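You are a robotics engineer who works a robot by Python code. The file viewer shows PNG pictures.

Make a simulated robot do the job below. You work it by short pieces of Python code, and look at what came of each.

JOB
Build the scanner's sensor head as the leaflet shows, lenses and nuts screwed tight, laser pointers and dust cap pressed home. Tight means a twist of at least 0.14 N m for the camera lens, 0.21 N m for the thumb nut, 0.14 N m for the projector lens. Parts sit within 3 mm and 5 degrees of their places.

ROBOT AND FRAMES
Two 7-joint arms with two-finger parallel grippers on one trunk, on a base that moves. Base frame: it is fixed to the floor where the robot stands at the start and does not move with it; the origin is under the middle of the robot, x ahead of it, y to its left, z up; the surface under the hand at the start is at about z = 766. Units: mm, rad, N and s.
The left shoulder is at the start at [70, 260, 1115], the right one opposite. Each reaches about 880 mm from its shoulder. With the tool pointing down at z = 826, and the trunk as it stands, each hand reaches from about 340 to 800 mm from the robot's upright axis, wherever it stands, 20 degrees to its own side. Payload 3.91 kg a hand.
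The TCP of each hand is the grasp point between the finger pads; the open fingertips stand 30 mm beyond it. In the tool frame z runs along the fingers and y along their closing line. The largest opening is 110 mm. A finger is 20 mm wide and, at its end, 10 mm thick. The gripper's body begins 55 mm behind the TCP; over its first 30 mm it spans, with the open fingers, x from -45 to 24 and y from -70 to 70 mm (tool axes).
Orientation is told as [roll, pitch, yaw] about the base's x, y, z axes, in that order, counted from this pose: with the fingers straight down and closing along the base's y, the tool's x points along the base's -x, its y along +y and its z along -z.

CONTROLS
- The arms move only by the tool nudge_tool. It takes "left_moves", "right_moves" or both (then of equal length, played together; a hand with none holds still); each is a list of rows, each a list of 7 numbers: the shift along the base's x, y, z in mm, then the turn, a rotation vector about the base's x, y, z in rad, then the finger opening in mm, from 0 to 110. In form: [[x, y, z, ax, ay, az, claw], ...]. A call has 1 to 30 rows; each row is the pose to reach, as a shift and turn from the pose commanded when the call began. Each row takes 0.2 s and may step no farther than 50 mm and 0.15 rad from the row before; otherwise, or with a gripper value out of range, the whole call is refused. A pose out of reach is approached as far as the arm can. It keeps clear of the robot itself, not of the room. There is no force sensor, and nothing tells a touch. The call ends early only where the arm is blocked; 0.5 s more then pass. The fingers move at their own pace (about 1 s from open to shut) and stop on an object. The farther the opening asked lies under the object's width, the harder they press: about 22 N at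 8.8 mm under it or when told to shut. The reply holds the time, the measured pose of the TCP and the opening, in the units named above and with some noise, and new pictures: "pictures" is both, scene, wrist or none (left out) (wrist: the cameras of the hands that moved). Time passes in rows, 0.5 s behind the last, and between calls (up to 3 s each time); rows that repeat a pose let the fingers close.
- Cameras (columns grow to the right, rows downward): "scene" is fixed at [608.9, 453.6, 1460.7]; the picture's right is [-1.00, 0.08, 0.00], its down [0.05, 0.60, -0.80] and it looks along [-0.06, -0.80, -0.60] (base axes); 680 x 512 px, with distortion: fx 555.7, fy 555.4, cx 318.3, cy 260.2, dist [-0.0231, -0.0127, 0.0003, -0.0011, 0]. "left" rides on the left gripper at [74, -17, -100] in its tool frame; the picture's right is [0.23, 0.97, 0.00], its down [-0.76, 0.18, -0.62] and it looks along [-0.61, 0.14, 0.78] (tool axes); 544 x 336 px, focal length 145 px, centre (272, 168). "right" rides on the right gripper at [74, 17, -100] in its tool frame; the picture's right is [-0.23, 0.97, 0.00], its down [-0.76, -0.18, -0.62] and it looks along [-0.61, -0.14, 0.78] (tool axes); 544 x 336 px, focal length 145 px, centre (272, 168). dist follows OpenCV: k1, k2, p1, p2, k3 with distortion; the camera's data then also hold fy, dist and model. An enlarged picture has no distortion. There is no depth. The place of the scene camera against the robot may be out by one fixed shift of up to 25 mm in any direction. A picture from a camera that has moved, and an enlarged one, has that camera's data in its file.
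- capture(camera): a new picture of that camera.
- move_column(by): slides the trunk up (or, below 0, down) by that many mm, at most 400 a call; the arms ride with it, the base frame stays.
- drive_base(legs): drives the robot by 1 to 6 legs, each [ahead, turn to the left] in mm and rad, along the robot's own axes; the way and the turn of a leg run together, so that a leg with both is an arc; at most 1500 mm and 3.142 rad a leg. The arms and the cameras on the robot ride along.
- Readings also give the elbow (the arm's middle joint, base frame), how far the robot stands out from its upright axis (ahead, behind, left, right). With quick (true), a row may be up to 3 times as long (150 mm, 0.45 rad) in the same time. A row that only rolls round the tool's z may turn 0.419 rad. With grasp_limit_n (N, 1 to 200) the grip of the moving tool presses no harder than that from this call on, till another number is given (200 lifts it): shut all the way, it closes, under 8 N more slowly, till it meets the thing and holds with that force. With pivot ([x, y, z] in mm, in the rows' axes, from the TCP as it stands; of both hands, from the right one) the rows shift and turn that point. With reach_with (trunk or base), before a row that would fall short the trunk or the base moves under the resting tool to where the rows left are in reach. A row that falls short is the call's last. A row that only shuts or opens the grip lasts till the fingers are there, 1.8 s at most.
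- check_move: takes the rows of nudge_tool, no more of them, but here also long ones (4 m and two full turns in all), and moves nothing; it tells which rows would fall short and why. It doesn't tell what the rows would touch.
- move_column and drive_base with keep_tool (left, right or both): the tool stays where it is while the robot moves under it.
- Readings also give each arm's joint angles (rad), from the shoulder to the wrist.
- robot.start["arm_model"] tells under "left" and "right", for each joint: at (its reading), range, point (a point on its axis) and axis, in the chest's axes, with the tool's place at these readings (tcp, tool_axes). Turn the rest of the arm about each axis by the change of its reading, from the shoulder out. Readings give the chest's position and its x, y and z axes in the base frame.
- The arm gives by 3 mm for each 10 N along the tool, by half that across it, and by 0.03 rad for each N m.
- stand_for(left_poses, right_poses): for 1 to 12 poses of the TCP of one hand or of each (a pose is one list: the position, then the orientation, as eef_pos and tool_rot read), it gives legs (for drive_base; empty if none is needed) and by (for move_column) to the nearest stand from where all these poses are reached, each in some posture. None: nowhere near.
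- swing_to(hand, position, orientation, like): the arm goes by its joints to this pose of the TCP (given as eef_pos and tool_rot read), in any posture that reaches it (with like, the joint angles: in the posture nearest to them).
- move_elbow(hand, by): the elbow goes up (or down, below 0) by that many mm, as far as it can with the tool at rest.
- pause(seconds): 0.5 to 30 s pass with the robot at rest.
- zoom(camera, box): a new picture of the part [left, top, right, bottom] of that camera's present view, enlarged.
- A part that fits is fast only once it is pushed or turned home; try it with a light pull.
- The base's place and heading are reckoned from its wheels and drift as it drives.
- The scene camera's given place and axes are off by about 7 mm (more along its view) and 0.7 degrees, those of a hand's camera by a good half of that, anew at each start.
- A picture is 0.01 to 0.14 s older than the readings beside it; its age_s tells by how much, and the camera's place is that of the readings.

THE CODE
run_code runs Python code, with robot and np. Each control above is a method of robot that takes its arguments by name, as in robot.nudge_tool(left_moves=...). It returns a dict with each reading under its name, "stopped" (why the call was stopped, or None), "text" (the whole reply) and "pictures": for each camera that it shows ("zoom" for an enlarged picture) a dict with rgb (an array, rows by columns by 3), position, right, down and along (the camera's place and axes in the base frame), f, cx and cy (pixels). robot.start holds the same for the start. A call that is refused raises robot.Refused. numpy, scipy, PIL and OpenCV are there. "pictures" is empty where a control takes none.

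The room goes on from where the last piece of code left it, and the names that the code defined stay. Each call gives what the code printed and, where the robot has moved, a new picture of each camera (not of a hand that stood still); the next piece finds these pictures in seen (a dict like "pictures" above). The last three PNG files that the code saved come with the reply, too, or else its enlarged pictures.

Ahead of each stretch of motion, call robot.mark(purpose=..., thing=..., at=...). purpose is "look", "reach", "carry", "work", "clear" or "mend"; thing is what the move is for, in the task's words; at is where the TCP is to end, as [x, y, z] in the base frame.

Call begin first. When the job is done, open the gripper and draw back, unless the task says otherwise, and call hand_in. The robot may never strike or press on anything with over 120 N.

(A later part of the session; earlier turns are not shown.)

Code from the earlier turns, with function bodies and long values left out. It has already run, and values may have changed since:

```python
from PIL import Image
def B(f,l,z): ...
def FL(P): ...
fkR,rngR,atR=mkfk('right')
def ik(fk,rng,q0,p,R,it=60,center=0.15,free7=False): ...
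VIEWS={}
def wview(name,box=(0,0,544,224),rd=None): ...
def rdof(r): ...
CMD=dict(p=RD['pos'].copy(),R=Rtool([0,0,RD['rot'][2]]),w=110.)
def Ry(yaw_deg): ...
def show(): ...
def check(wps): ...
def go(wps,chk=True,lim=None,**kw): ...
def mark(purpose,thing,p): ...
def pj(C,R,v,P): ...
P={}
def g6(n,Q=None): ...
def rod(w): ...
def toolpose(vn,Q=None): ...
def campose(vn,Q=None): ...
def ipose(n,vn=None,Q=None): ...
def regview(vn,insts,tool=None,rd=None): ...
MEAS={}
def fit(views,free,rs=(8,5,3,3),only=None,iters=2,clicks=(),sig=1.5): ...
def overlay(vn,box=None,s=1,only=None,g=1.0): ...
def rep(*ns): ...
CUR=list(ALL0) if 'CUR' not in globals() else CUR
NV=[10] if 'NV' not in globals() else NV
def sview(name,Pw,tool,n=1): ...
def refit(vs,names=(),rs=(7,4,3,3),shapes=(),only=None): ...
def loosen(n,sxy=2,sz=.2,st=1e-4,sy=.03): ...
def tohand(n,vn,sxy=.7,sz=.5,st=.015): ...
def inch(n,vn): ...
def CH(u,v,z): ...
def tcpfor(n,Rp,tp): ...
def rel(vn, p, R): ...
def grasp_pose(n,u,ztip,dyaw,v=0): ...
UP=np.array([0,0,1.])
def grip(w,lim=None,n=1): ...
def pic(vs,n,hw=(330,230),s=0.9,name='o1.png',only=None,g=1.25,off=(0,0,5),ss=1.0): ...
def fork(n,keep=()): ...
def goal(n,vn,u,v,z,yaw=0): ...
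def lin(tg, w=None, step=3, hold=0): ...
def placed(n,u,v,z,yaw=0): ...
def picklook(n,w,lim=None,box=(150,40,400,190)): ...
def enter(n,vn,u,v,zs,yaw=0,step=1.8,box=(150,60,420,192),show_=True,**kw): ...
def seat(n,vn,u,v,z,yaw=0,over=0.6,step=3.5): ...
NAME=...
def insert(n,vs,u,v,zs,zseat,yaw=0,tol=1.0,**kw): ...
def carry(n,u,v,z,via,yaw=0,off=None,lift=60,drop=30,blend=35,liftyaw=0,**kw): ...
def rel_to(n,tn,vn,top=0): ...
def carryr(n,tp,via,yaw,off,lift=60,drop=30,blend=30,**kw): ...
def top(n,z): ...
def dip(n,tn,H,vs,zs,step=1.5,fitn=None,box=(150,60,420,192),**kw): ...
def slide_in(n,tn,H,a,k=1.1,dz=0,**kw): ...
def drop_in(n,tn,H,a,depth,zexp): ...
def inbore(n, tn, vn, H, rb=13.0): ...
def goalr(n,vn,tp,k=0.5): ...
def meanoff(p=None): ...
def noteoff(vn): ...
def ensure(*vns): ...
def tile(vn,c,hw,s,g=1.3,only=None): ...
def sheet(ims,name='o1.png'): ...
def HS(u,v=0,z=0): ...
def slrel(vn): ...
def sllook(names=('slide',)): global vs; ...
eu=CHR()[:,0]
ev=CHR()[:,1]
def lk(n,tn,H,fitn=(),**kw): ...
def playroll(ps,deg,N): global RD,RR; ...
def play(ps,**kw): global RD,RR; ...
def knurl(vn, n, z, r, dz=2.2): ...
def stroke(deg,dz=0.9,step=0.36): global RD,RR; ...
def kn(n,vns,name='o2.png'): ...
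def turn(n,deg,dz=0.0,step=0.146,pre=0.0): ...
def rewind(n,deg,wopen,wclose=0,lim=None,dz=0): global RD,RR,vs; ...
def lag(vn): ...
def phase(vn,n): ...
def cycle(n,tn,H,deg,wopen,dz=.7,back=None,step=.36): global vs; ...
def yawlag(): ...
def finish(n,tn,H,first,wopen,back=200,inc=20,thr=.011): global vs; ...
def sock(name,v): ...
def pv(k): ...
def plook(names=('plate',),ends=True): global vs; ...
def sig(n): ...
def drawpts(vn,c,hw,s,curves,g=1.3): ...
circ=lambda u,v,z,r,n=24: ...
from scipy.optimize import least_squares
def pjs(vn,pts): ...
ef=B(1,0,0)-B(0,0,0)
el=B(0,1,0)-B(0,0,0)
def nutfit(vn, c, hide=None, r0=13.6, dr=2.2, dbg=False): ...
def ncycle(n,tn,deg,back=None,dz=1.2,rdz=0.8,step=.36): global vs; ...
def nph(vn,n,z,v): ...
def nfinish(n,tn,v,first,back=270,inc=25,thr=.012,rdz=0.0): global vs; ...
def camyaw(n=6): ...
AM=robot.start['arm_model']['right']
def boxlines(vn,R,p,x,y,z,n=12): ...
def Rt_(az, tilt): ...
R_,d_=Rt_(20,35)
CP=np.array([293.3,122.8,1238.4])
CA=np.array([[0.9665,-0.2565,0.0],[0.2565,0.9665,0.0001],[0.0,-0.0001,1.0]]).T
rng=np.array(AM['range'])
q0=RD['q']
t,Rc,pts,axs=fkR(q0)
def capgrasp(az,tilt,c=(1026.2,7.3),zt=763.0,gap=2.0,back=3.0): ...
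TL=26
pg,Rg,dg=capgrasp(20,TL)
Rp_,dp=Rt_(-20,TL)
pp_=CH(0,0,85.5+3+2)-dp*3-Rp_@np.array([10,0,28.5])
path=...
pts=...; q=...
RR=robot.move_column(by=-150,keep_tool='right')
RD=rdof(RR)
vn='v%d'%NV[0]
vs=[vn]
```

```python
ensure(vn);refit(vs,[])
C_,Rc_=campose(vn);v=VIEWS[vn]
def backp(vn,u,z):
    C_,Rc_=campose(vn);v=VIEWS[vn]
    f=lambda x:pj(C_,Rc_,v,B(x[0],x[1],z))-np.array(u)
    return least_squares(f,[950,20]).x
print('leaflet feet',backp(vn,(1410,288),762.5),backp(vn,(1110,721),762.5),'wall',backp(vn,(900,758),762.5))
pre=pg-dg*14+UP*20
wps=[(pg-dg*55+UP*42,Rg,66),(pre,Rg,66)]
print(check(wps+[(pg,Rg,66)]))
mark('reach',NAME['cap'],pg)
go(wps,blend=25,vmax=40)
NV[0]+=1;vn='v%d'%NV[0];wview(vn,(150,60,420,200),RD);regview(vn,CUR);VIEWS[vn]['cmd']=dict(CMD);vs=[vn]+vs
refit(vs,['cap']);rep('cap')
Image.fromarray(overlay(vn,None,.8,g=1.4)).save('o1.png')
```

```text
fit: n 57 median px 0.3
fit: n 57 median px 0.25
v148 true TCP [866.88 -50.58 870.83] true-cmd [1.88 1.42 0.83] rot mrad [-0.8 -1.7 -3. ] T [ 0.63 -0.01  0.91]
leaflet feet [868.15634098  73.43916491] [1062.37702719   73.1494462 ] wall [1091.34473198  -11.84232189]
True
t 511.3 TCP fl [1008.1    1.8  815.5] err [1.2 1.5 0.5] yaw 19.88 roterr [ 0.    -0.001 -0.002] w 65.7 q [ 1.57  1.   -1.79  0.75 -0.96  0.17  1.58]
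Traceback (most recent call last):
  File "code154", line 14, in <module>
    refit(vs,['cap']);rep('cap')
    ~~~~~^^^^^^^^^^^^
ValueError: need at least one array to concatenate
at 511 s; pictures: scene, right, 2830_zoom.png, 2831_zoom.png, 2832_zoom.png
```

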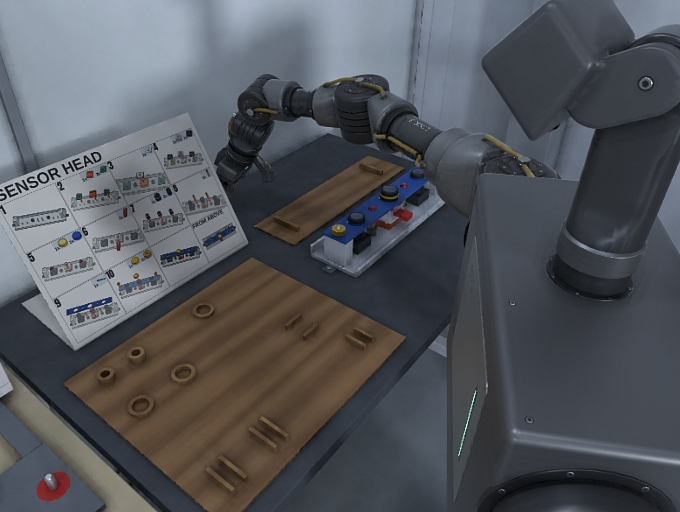

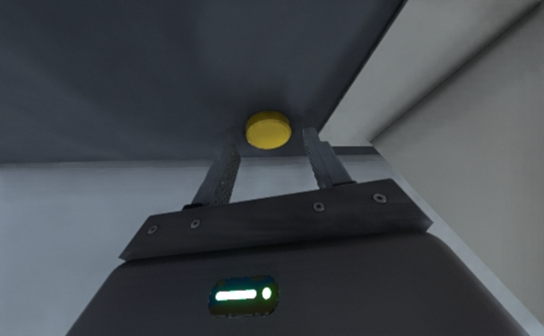

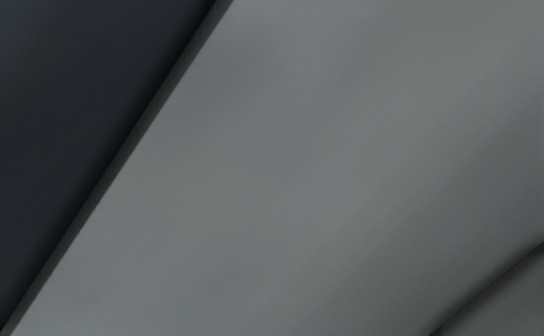

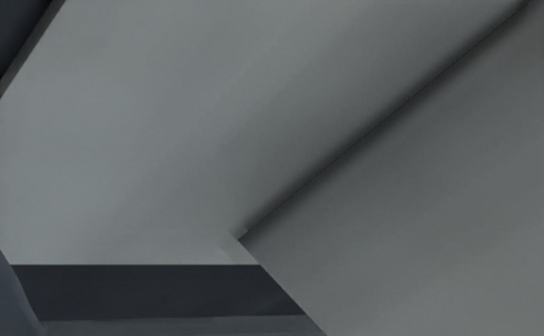

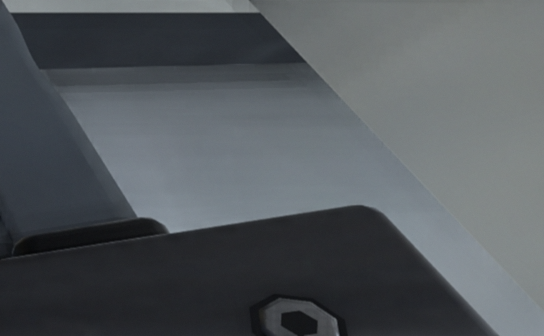

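```python
import dis
print([k for k in P if k.startswith(vs[0])][:12]);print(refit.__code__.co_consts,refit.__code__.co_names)
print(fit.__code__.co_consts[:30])
Image.fromarray(overlay(vs[0],None,.7,g=1.6)).save('o1.png')
```

```text
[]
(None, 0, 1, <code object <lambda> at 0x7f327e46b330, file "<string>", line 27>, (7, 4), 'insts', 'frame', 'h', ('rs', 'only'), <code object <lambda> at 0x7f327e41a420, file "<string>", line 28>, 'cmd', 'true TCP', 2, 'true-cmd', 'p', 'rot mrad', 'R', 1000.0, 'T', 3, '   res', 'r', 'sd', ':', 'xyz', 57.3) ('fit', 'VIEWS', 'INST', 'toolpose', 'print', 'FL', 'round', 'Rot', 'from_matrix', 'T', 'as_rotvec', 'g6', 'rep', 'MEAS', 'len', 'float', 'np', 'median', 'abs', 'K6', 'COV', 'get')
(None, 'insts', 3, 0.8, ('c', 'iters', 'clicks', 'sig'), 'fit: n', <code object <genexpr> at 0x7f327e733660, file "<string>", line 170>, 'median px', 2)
at 511 s; pictures: o1.png
```

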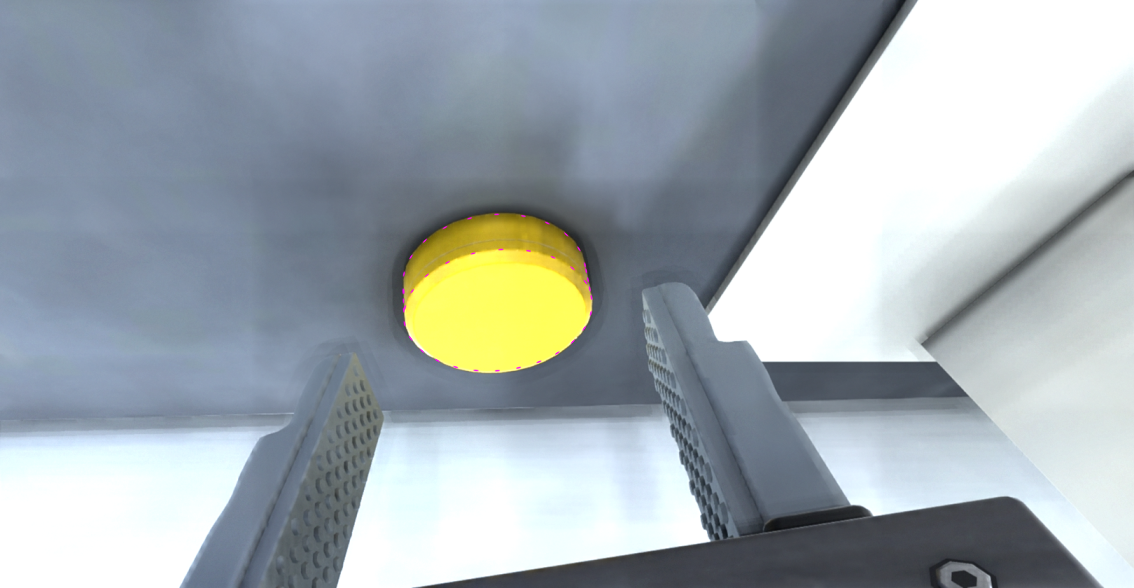

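```python
fork('cap',keep=vs[:1]);loosen('cap',sxy=2,sz=.3)
try:
    fit([vs[0]],['cap:x','cap:y','cap:z'],rs=(7,4,3));rep('cap')
except Exception as e: print('fit',e)
c=g6('cap');pg,Rg,dg=capgrasp(20,TL,c=(c[0],c[1]),zt=762.6,gap=2.0)
off=toolpose(vs[0])[1]-CMD['p'];print(off);p=pg-off*.8
mark('reach',NAME['cap'],p)
lin([(p+UP*4-dg*2,Rg,8),(p,Rg,3)],w=62)
grip(30)
NV[0]+=1;vn='v%d'%NV[0];wview(vn,(150,60,420,200),RD);regview(vn,CUR);VIEWS[vn]['cmd']=dict(CMD);vs=[vn]
fork('cap',keep=vs);loosen('cap',sxy=2,sz=.3)
try:
    fit([vs[0]],['cap:x','cap:y','cap:z'],rs=(7,4,3));rep('cap')
except Exception as e: print('fit',e)
Image.fromarray(overlay(vs[0],None,.7,g=1.3)).save('o1.png')
```

```text
fit 'list' object is not callable
[2.54579087 0.38559071 0.14872241]
t 512.6 TCP fl [1020.3    4.   792.5] err [ 1.4  0.5 -2. ] yaw 19.88 roterr [ 0.002 -0.001 -0.001] w 61.7 q [ 1.52  0.92 -1.81  0.59 -0.92  0.26  1.54]
t 513.4 TCP fl [1020.6    3.8  792.3] err [ 1.7  0.4 -2.2] yaw 19.88 roterr [ 0.002 -0.001 -0.001] w 47.0 q [ 1.52  0.91 -1.81  0.58 -0.92  0.26  1.54]
fit 'list' object is not callable
at 513 s; pictures: scene, right, o1.png
```

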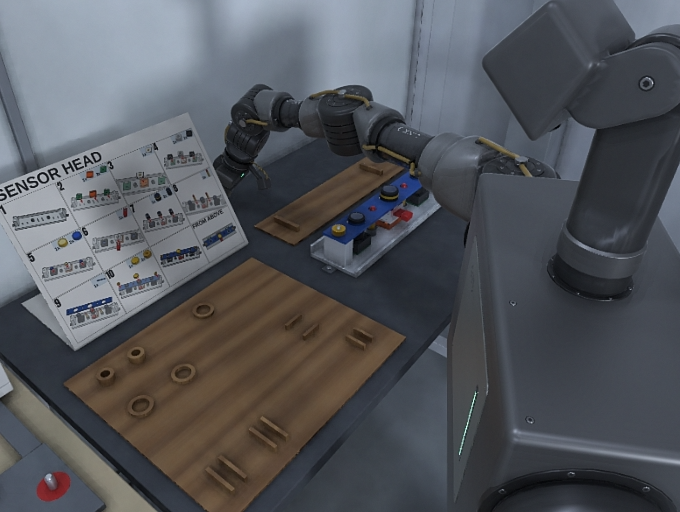

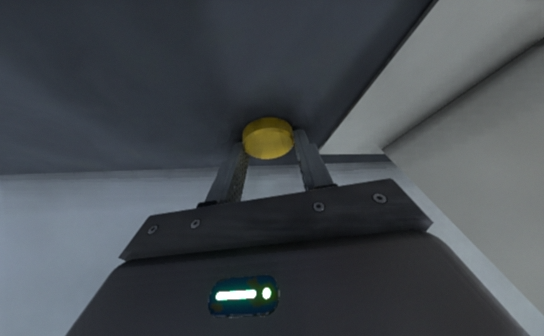

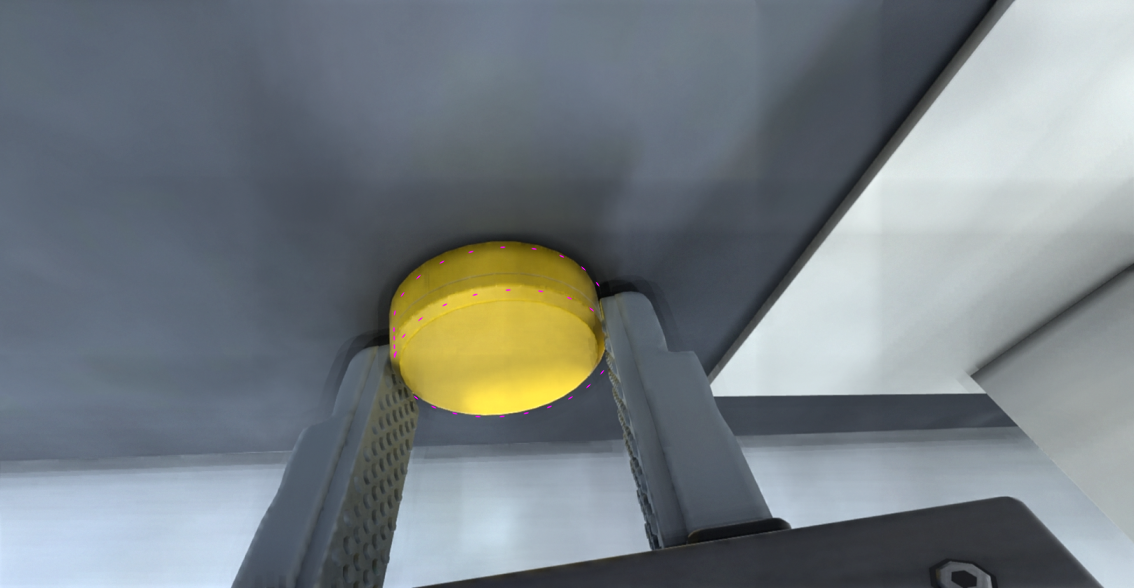

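```python
VIEWS[vs[0]]['insts']=[i for i in VIEWS[vs[0]]['insts']]
print([i for i in VIEWS[vs[0]]['insts'] if 'cap' in i])
loosen('cap',sxy=2,sz=1.0,st=.003)
fit([vs[0]],lambda k:k.startswith('cap:'),rs=(12,7,4,3));rep('cap')
Image.fromarray(overlay(vs[0],(520,250,1020,680),1.4,g=1.3)).save('o2.png')
fork('cap',keep=());tohand('cap',vs[0]);rep('cap')
pc=toolpose(vs[0]);Rcap,tcap=ipose('cap',vs[0]);print('cap vs tcp (table axes)',FL(tcap)-FL(pc[1]))
# target: same tilt, azimuth -20
Rz=rod([0,0,np.deg2rad(-40)]);o=Rz@(tcap-pc[1])
pt_=CH(-.07,.16,85.4+5)-o-meanoff()
wps=[(CMD['p']-dg*14+UP*28,Rg,30),(B(930,-45,865),Rt_(10,TL)[0],30),(B(790,-135,925),Rt_(-10,TL)[0],30),(pt_+UP*28,Rp_,30),(pt_,Rp_,30)]
print(FL(pt_),check(wps+[(pt_-UP*22,Rp_,30)]))
```

```text
['cap']
fit: n 32 median px 0.8
cap [1025.55    6.23  762.22] tilt [ 0.01 -0.04] yaw 0.0
cap [ -9.    -0.02 -29.45] tilt [-0.05 26.05] yaw -19.92
cap vs tcp (table axes) [  4.57390597   1.66336438 -30.40877768]
[ 670.96647576 -184.55171875  893.02450834] True
at 513 s; pictures: scene, o2.png
```

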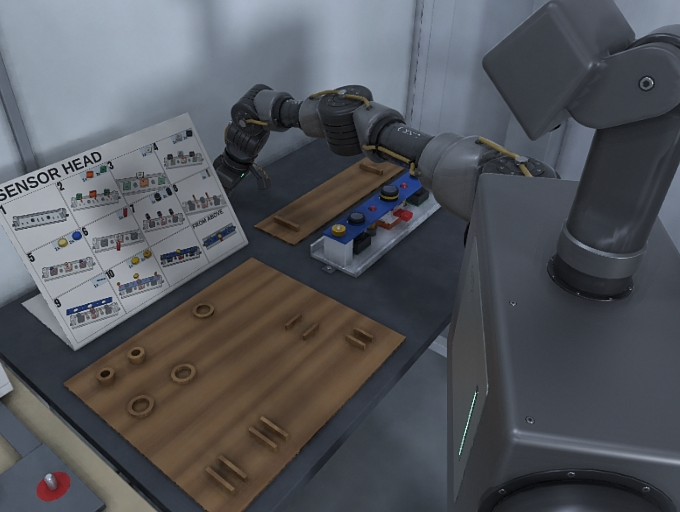

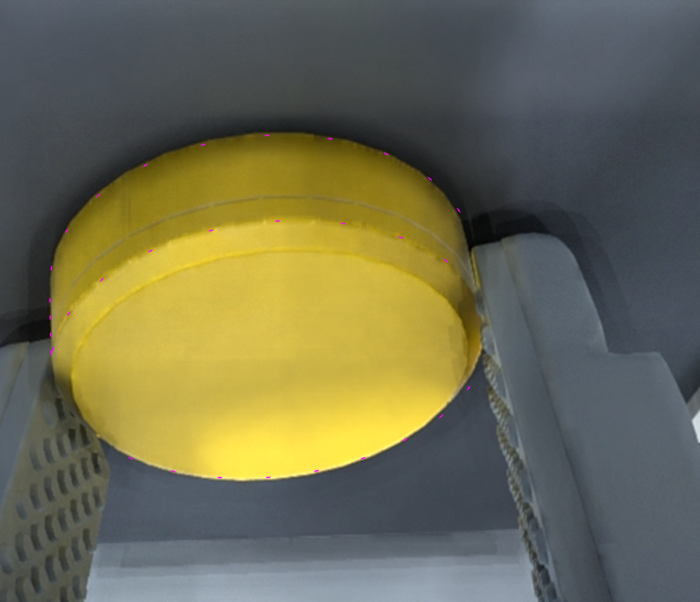

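```python
mark('carry',NAME['cap'],pt_)
go(wps,blend=35,vmax=46,wmax=.12)
def caplook(H=85.4,**kw):
    global vs
    NV[0]+=1;vn='v%d'%NV[0];wview(vn,(130,30,420,200),RD);regview(vn,CUR);VIEWS[vn]['cmd']=dict(CMD)
    sview('s%d'%NV[0],CH(0,0,88),vn);vs=[vn,'s%d'%NV[0]]
    refit(vs,['cap']);a=inch('cap',vn);print('cap in chassis',a[0].round(2),a[1].round(2))
    sheet([tile(vs[0],CH(0,0,85),(260,220),1.2),tile(vs[1],CH(0,0,85),(130,110),2.4)]);return a
a=caplook()
```

```text
t 517.9 TCP fl [ 670.7 -184.2  893. ] err [-0.3  0.4 -0. ] yaw -19.88 roterr [0.001 0.001 0.002] w 47.0 q [ 0.96  2.09 -1.15  2.16 -1.06 -0.22  2.58]
fit: n 558 median px 1.11
fit: n 1051 median px 0.5
v151 true TCP [ 672.63 -183.88  892.69] true-cmd [ 1.66  0.68 -0.33] rot mrad [0.3 1.9 1.1] T [ 1.02 -0.5  -0.34]
cap [ -8.79  -0.08 -29.91] tilt [-0.38 25.35] yaw -19.92
   res [('v151', 31, 0.67), ('s151', 21, 0.88)] sd [0.17, 0.14, 0.32, 0.41, 0.29, 0.0]
cap in chassis [ 1.37  0.36 90.16] [ -0.55  -0.36 -40.73]
at 518 s; pictures: scene, right, o1.png
```

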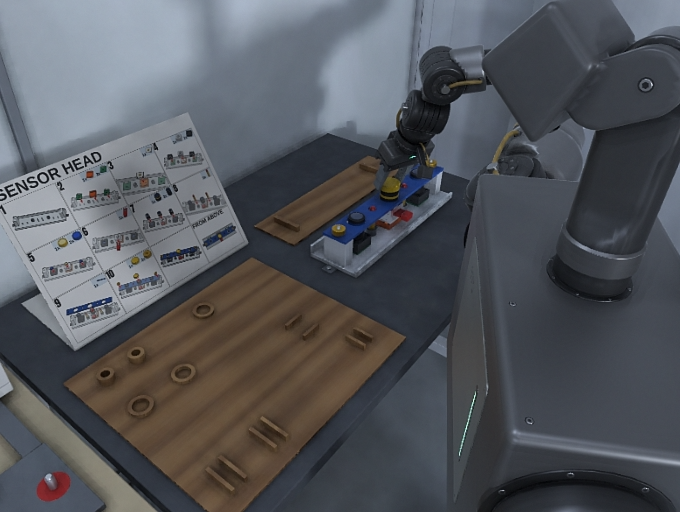

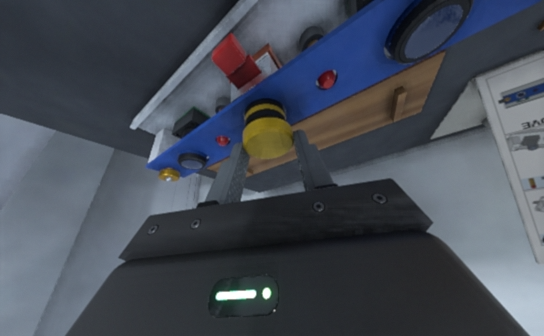

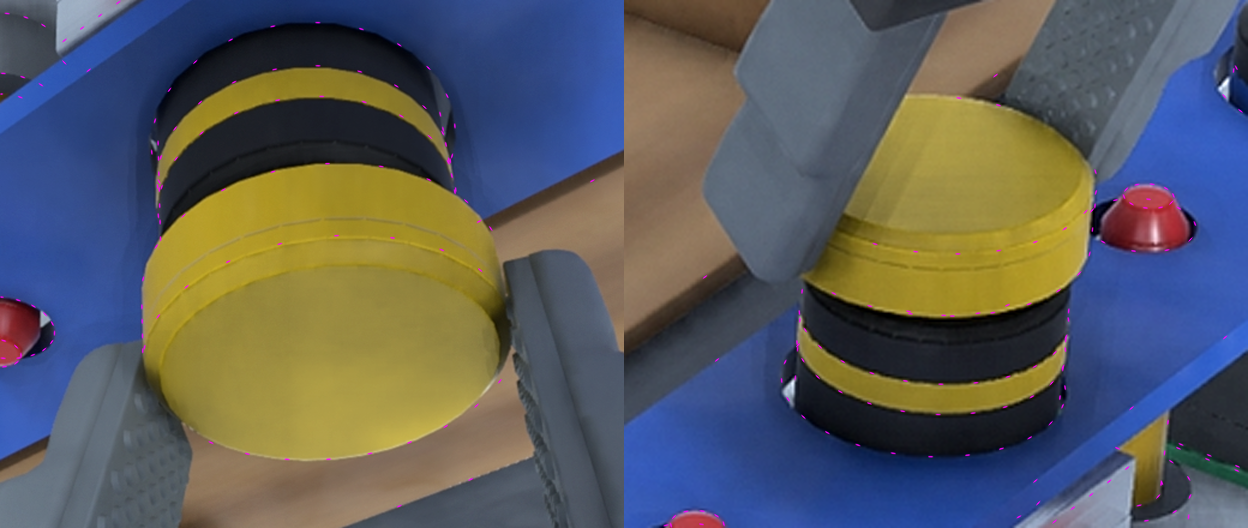

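```python
p=CMD['p']-eu*1.3-ev*0.2-UP*(90.16-82.0)
mark('work',NAME['cap'],p)
lin([(p+UP*5,CMD['R'],2.5),(p,CMD['R'],1.7)])
a=caplook()
```

```text
t 519.4 TCP fl [ 670.3 -184.3  885.4] err [0.6 0.4 0.5] yaw -19.88 roterr [0.001 0.003 0.002] w 47.0 q [ 0.96  2.09 -1.18  2.16 -1.04 -0.23  2.57]
fit: n 524 median px 1.18
fit: n 1018 median px 0.54
v152 true TCP [ 671.62 -184.41  885.28] true-cmd [1.95 0.36 0.42] rot mrad [-0.4  2.8  1. ] T [ 0.77 -0.83  0.5 ]
cap [ -8.8   -0.07 -29.85] tilt [-0.29 25.4 ] yaw -19.92
   res [('v152', 32, 0.61), ('s152', 22, 0.94)] sd [0.17, 0.14, 0.32, 0.4, 0.29, 0.0]
cap in chassis [ 0.29 -0.15 82.79] [ -0.5   -0.29 -40.71]
at 519 s; pictures: scene, right, o1.png
```

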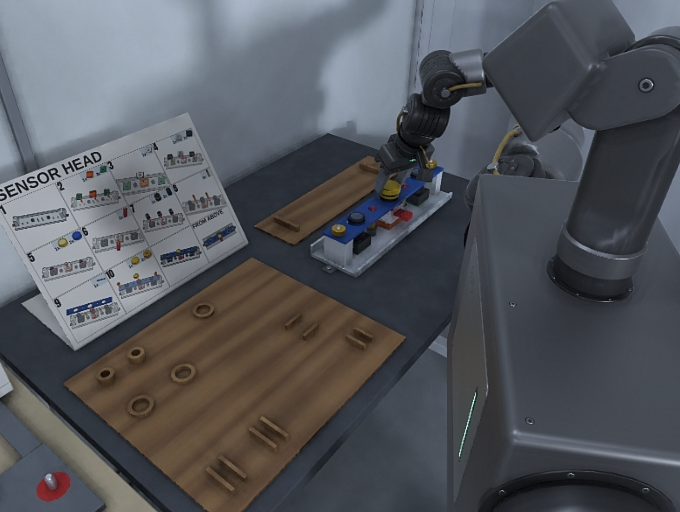

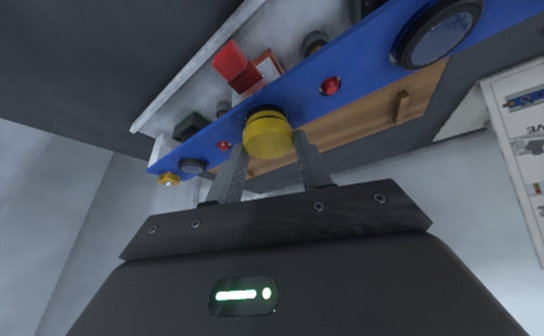

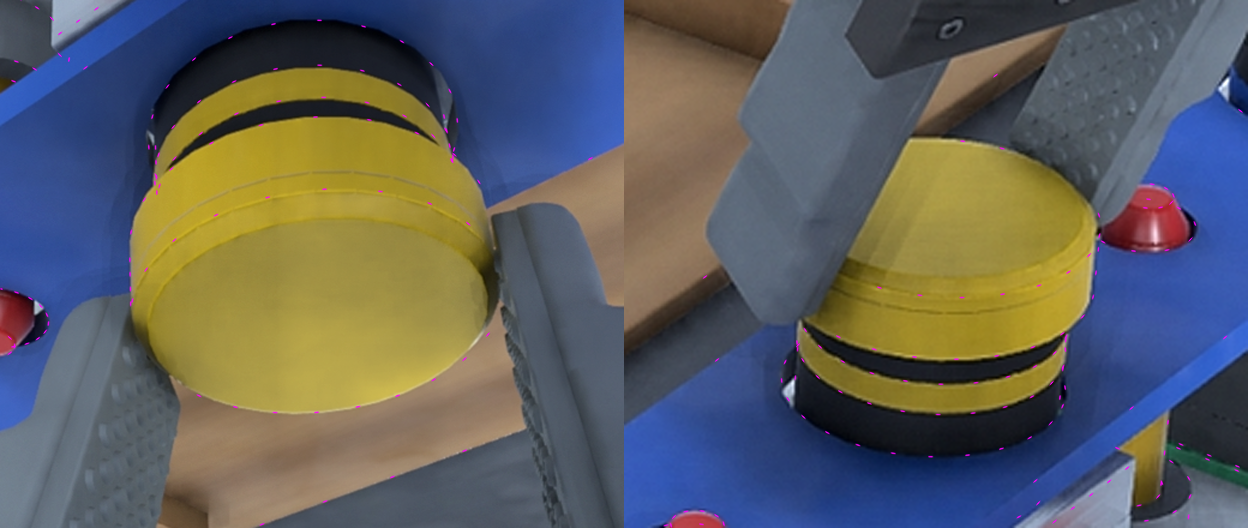

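```python
p=CMD['p']-eu*0.2-UP*(82.5-71.2)
mark('work',NAME['cap'],p)
lin([(p,CMD['R'],1.7)],hold=1)
a=caplook()
```

```text
t 521.1 TCP fl [ 669.3 -183.7  880.4] err [-0.2  1.   6.8] yaw -20.0 roterr [-0.006 -0.006 -0.002] w 46.8 q [ 0.96  2.08 -1.2   2.16 -1.02 -0.26  2.57]
fit: n 541 median px 1.14
fit: n 984 median px 0.53
v153 true TCP [ 671.02 -183.64  880.93] true-cmd [1.56 1.13 7.37] rot mrad [-6.  -6.5 -1.9] T [ 0.76 -0.57  0.57]
cap [ -8.7  -0.2 -30. ] tilt [-0.27 25.7 ] yaw -19.92
   res [('v153', 32, 0.54), ('s153', 22, 0.64)] sd [0.16, 0.13, 0.31, 0.4, 0.28, 0.0]
cap in chassis [ 0.09  0.25 78.41] [ -0.7   -0.55 -40.87]
at 521 s; pictures: scene, right, o1.png
```

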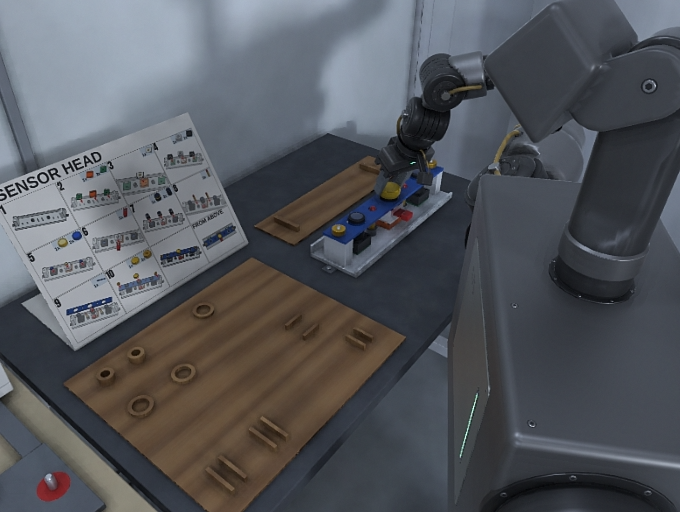

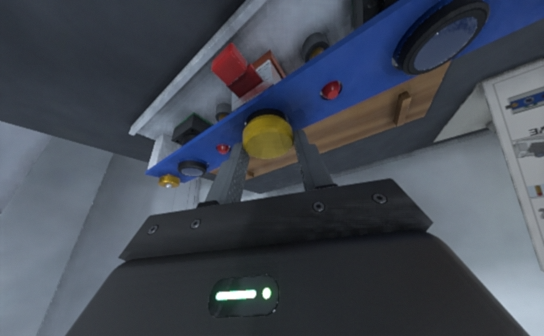

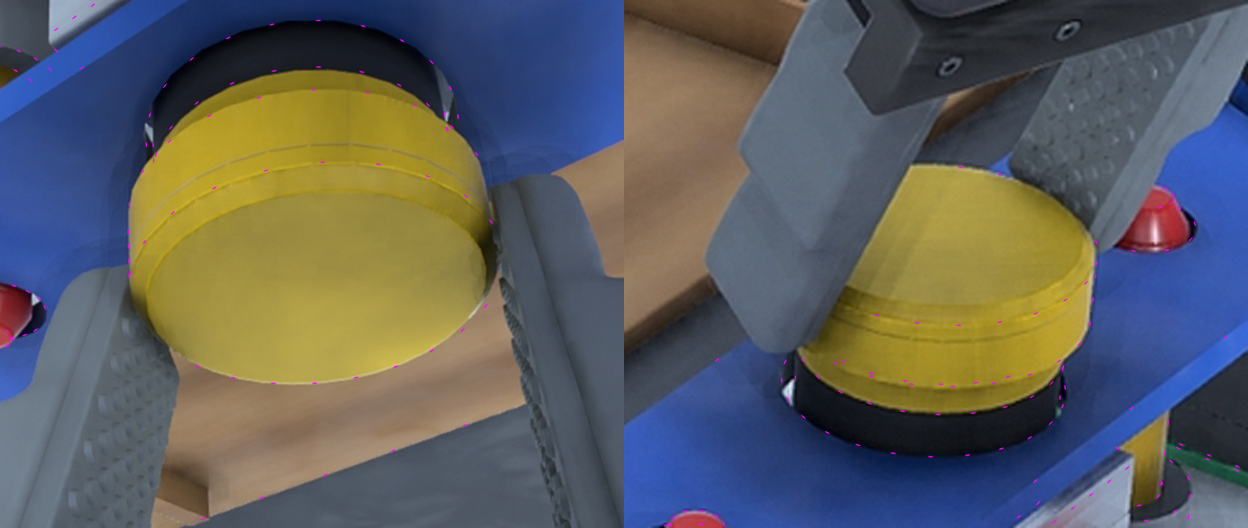

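```python
zpress=a[0][2];vpress=list(vs)
tp=toolpose(vs[0])[1];free_off=0.1
p=CMD['p'].copy();p[2]=tp[2]-free_off+1.8
mark('work',NAME['cap'],p)
lin([(p-UP*1.8,CMD['R'],3.7),(p,CMD['R'],1.0)])
a=caplook();print('rise',round(a[0][2]-zpress,2))
```

```text
t 522.1 TCP fl [ 670.1 -183.3  881.8] err [ 0.6  1.5 -0.8] yaw -19.88 roterr [-0.001  0.007  0.   ] w 46.8 q [ 0.96  2.08 -1.18  2.16 -1.04 -0.24  2.57]
fit: n 472 median px 1.71
fit: n 937 median px 0.66
v154 true TCP [ 671.9  -183.38  881.73] true-cmd [ 2.43  1.39 -0.9 ] rot mrad [-2.5  5.6  3.9] T [ 0.85 -0.67  0.31]
cap [ -8.76  -0.15 -29.9 ] tilt [-0.24 25.8 ] yaw -19.92
   res [('v154', 31, 0.5), ('s154', 22, 0.86)] sd [0.17, 0.14, 0.32, 0.42, 0.29, 0.0]
cap in chassis [ 0.54  0.72 79.22] [ -0.43   0.21 -40.53]
rise 0.8
at 522 s; pictures: scene, o1.png
```

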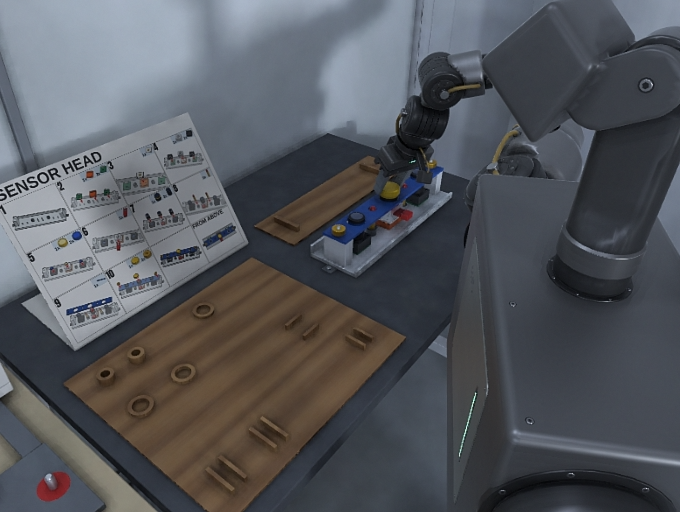

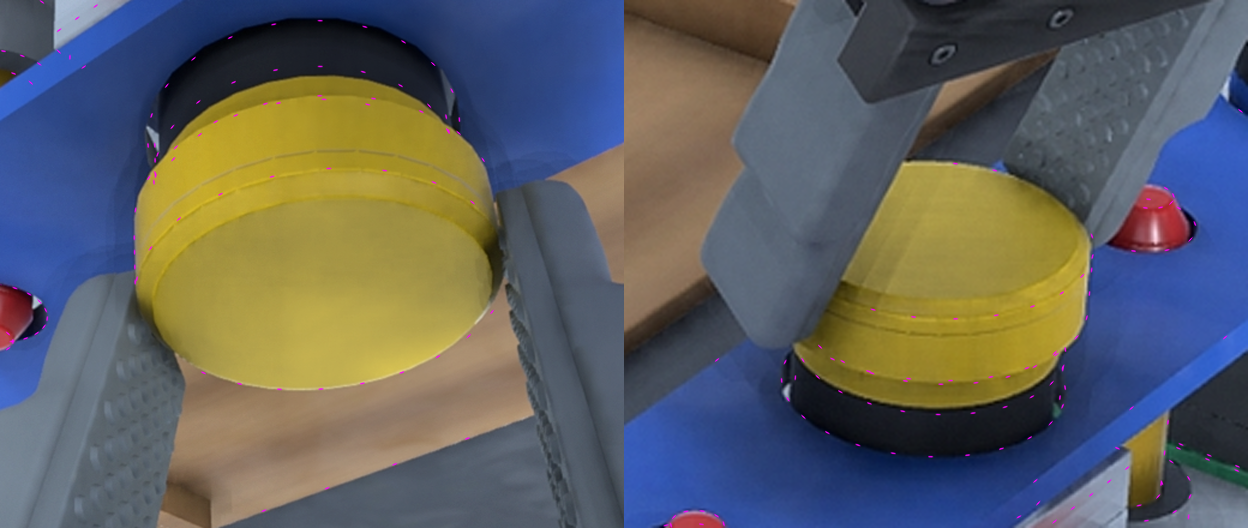

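```python
p=CMD['p']-UP*(1.8+4.0)-eu*0.3-ev*0.3
mark('work',NAME['cap'],p)
lin([(p,CMD['R'],1.5)])
a=caplook();print('vs pressed',round(a[0][2]-zpress,2))
```

```text
t 523.2 TCP fl [ 669.6 -183.9  880.6] err [0.4 1.2 3.8] yaw -19.88 roterr [-0.001 -0.004  0.002] w 46.8 q [ 0.96  2.09 -1.2   2.16 -1.02 -0.25  2.57]
fit: n 526 median px 1.22
fit: n 989 median px 0.54
v155 true TCP [ 671.15 -183.6   881.01] true-cmd [1.98 1.47 4.18] rot mrad [-1.9 -5.3  1.1] T [ 1.   -0.19  0.69]
cap [ -8.7   -0.18 -30.03] tilt [-0.32 25.8 ] yaw -19.92
   res [('v155', 31, 0.43), ('s155', 22, 0.82)] sd [0.17, 0.14, 0.32, 0.41, 0.29, 0.0]
cap in chassis [ 0.2   0.44 78.46] [ -0.47  -0.38 -40.71]
vs pressed 0.04
at 523 s; pictures: scene, o1.png
```

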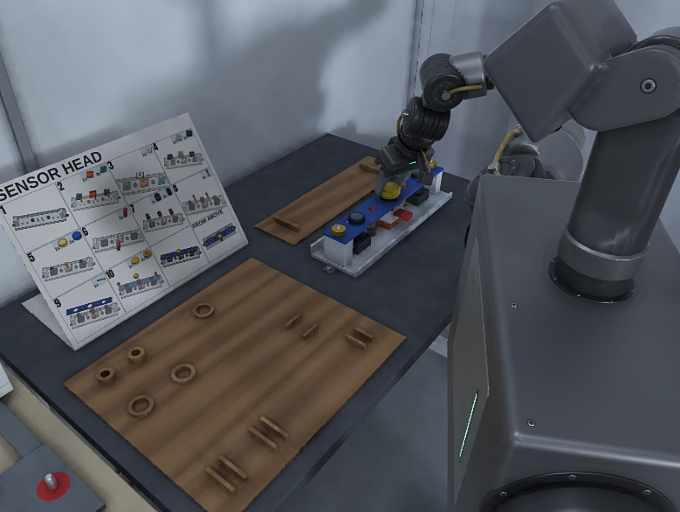

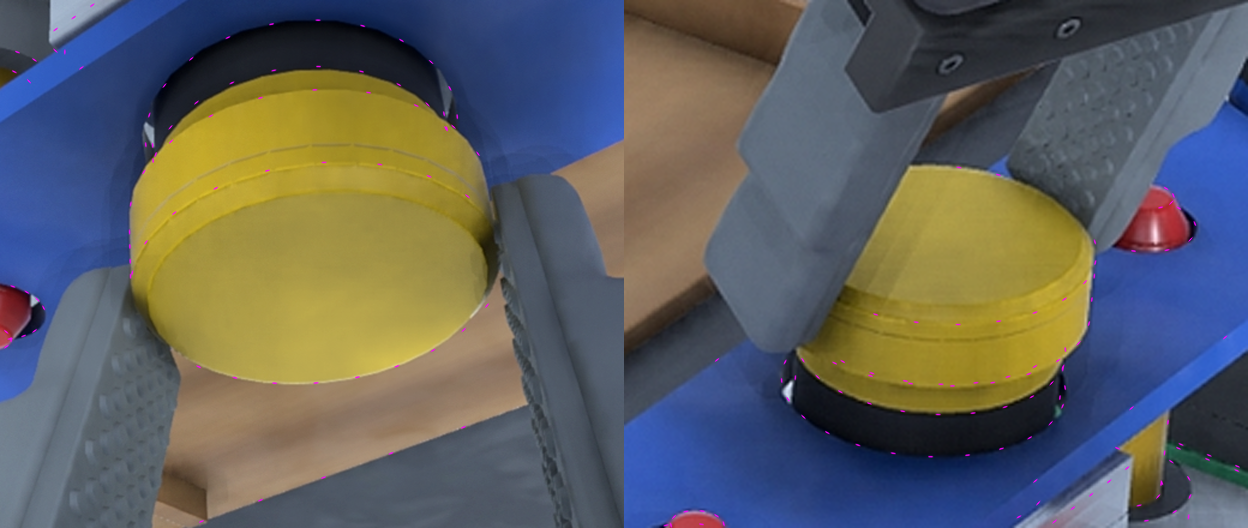

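```python
p=CMD['p']-UP*4.8
mark('work',NAME['cap'],p)
lin([(p,CMD['R'],1.7)])
a=caplook();print('vs first press',round(a[0][2]-zpress,2))
```

```text
t 524.1 TCP fl [ 669.1 -183.6  879.9] err [-0.   1.5  7.9] yaw -19.94 roterr [-0.004 -0.011  0.001] w 46.9 q [ 0.97  2.09 -1.22  2.16 -1.01 -0.26  2.56]
fit: n 560 median px 0.76
fit: n 977 median px 0.5
v156 true TCP [ 670.93 -183.48  880.51] true-cmd [1.75 1.6  8.48] rot mrad [ -3.6 -11.6  -0.4] T [ 0.76 -0.12 -0.21]
cap [ -8.47  -0.26 -29.86] tilt [-0.22 25.79] yaw -19.92
   res [('v156', 32, 0.57), ('s156', 22, 0.65)] sd [0.16, 0.13, 0.31, 0.41, 0.29, 0.0]
cap in chassis [ 0.26  0.39 78.25] [ -0.49  -0.78 -40.78]
vs first press -0.17
at 524 s; pictures: scene, o1.png
```

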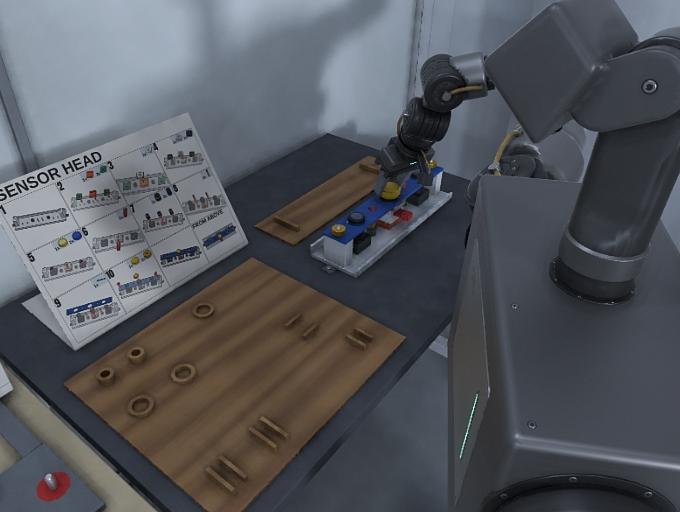

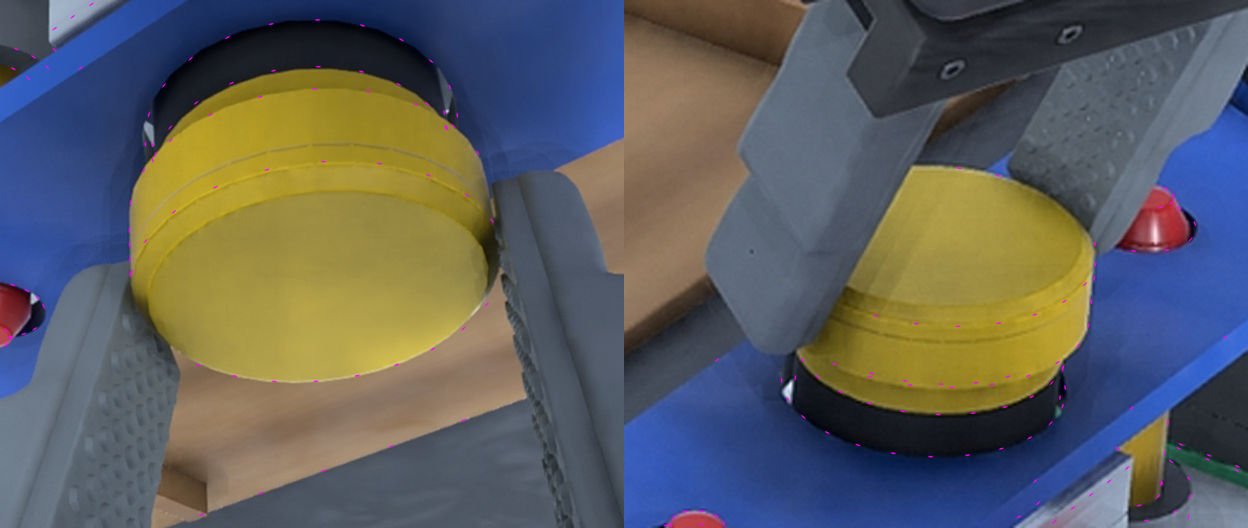

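```python
p1=CMD['p']+UP*6.8
pe=B(625,-215,975)
mark('clear',NAME['cap'],pe)
lin([(p1,CMD['R'],3.5)])
grip(70)
placed('cap',0.1,0.2,78.4)
wps=[(p1+UP*45-dp*16,CMD['R'],76),(pe,CMD['R'],90)]
if not check(wps):
    pe=B(650,-200,950);wps=[(p1+UP*40-dp*14,CMD['R'],76),(pe,CMD['R'],90)];mark('clear',NAME['cap'],pe)
go(wps,blend=25,vmax=40)
z=robot.zoom(camera='scene',box=[300,140,470,285])['pictures']['zoom'];Image.fromarray(z['rgb']).resize((1200,int(1200*z['rgb'].shape[0]/z['rgb'].shape[1])),Image.LANCZOS).save('o1.png')
```

```text
t 524.8 TCP fl [ 670.  -184.   880.3] err [0.8 1.  1.5] yaw -20.06 roterr [ 0.001 -0.002 -0.   ] w 46.9 q [ 0.96  2.09 -1.2   2.16 -1.02 -0.24  2.57]
t 525.3 TCP fl [ 670.8 -184.3  877.7] err [ 1.6  0.8 -1.1] yaw -20.06 roterr [ 0.001 -0.002 -0.   ] w 69.9 q [ 0.96  2.09 -1.21  2.16 -1.02 -0.25  2.56]
t 527.9 TCP fl [ 626.5 -214.3  973.3] err [ 1.5  0.7 -1.7] yaw -20.06 roterr [ 0.002 -0.002  0.   ] w 89.9 q [ 0.99  2.31 -1.01  2.18 -1.15  0.01  2.5 ]
at 528 s; pictures: scene, right, o1.png
```

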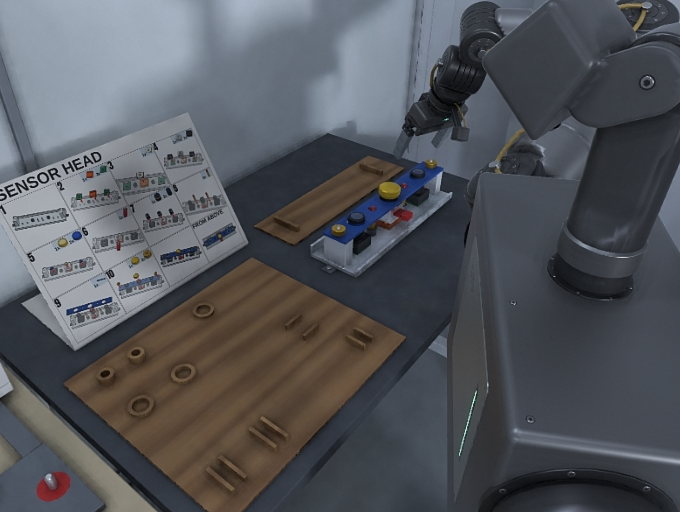

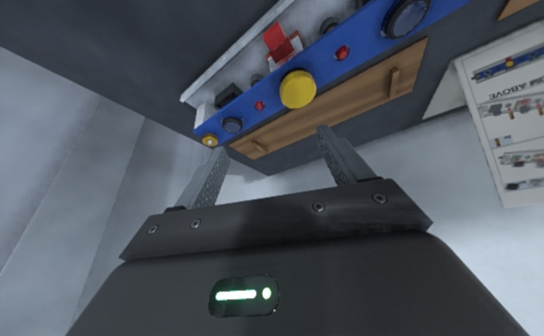

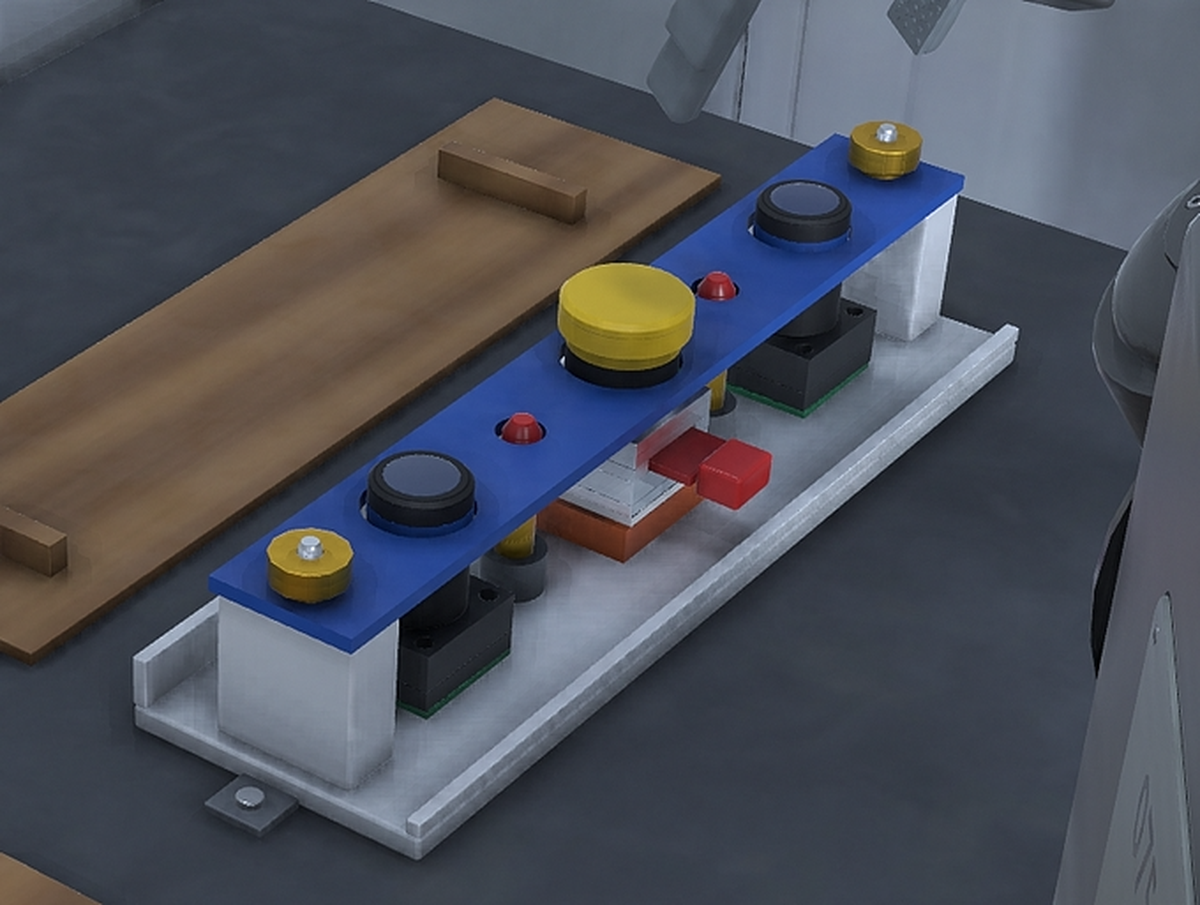

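```python
NV[0]+=1;vn='v%d'%NV[0];wview(vn,(170,0,450,165),RD);regview(vn,CUR);VIEWS[vn]['cmd']=dict(CMD);vs=[vn]
for k,dv in zip('lmr',(140,0,-140)):
    sn='s%s%d'%(k,NV[0]);sview(sn,CH(-10,dv,45),vn);vs.append(sn)
refit(vs,['cap','n1','n2'])
for n in ['cap','n1','n2']: print(n,[x.round(2) for x in inch(n,vn)])
sheet([overlay(vs[1],None,1.0,g=1.4),overlay(vs[2],None,1.0,g=1.4)],'o1.png')
sheet([overlay(vs[3],None,1.0,g=1.4),overlay(vs[0],None,.5,g=1.4)],'o2.png')
for s in vs:
    print(s,{i:round(float(np.median(abs(m['r']))),2) for i,m in ((k[1],MEAS[k]) for k in MEAS if isinstance(k,tuple) and k[0]==s) if len(m['r'])})
```

```text
fit: n 481 median px 0.47
fit: n 2079 median px 0.42
v157 true TCP [ 627.64 -213.95  974.63] true-cmd [ 2.64  1.05 -0.37] rot mrad [ 1.7 -2.9  1.3] T [0.05 0.03 1.14]
cap [ 0.11  0.24 77.96] tilt [-0.1   0.02] yaw 0.0
   res [('v157', 39, 0.43), ('sl157', 25, 0.38), ('sm157', 40, 0.48), ('sr157', 39, 0.44)] sd [0.1, 0.09, 0.11, 0.18, 0.18, 0.0]
n1 [  0.08 187.09  67.87] tilt [-0.02 -0.01] yaw 0.0
   res [('sl157', 38, 0.42), ('sm157', 11, 0.26)] sd [0.18, 0.22, 0.19, 0.22, 0.22, 0.0]
n2 [   0.05 -187.29   67.71] tilt [0. 0.] yaw 0.0
   res [('v157', 35, 0.61), ('sm157', 24, 0.37), ('sr157', 33, 0.45)] sd [0.15, 0.22, 0.16, 0.22, 0.22, 0.0]
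cap [array([ 0.11,  0.24, 77.96]), array([-0.1 ,  0.02, -0.  ])]
n1 [array([  0.08, 187.09,  67.87]), array([-0.02, -0.01,  0.  ])]
n2 [array([   0.05, -187.29,   67.71]), array([0., 0., 0.])]
v157 {'ptray': 0.11, 'ch': 0.38, 'bA': 1.31, 'led': 0.94, 'sink': 0.49, 'h1': 0.88, 'h2': 0.27, 'hous': 2.69, 'le1': 0.58, 'le2': 0.59, 'pl': 0.93, 'la1': 0.63, 'la2': 0.62, 'plate': 0.4, 'slide': 1.08, 'n2': 0.61, 'cap': 0.43}
sl157 {'ptray': 0.1, 'ch': 0.26, 'bB': 0.55, 'bA': 1.12, 'led': 1.25, 'sink': 0.27, 'h1': 0.23, 'h2': 0.48, 'hous': 1.83, 'n1': 0.42, 'le1': 0.79, 'pl': 0.47, 'la1': 0.46, 'la2': 0.45, 'plate': 0.31, 'slide': 0.97, 'cap': 0.38}
sm157 {'ptray': 0.11, 'ch': 0.24, 'bA': 1.22, 'led': 1.22, 'sink': 0.23, 'h1': 0.38, 'h2': 0.34, 'hous': 1.71, 'n1': 0.26, 'n2': 0.37, 'le1': 0.72, 'le2': 0.7, 'pl': 0.61, 'la1': 0.35, 'la2': 0.36, 'plate': 0.21, 'slide': 1.11, 'cap': 0.48}
sr157 {'ptray': 0.1, 'ch': 0.49, 'bA': 1.34, 'led': 1.16, 'sink': 0.87, 'h2': 0.48, 'hous': 2.03, 'n2': 0.45, 'le2': 0.75, 'pl': 0.8, 'la1': 0.38, 'la2': 0.21, 'plate': 0.32, 'slide': 0.95, 'cap': 0.44}
at 528 s; pictures: o1.png, o2.png
```

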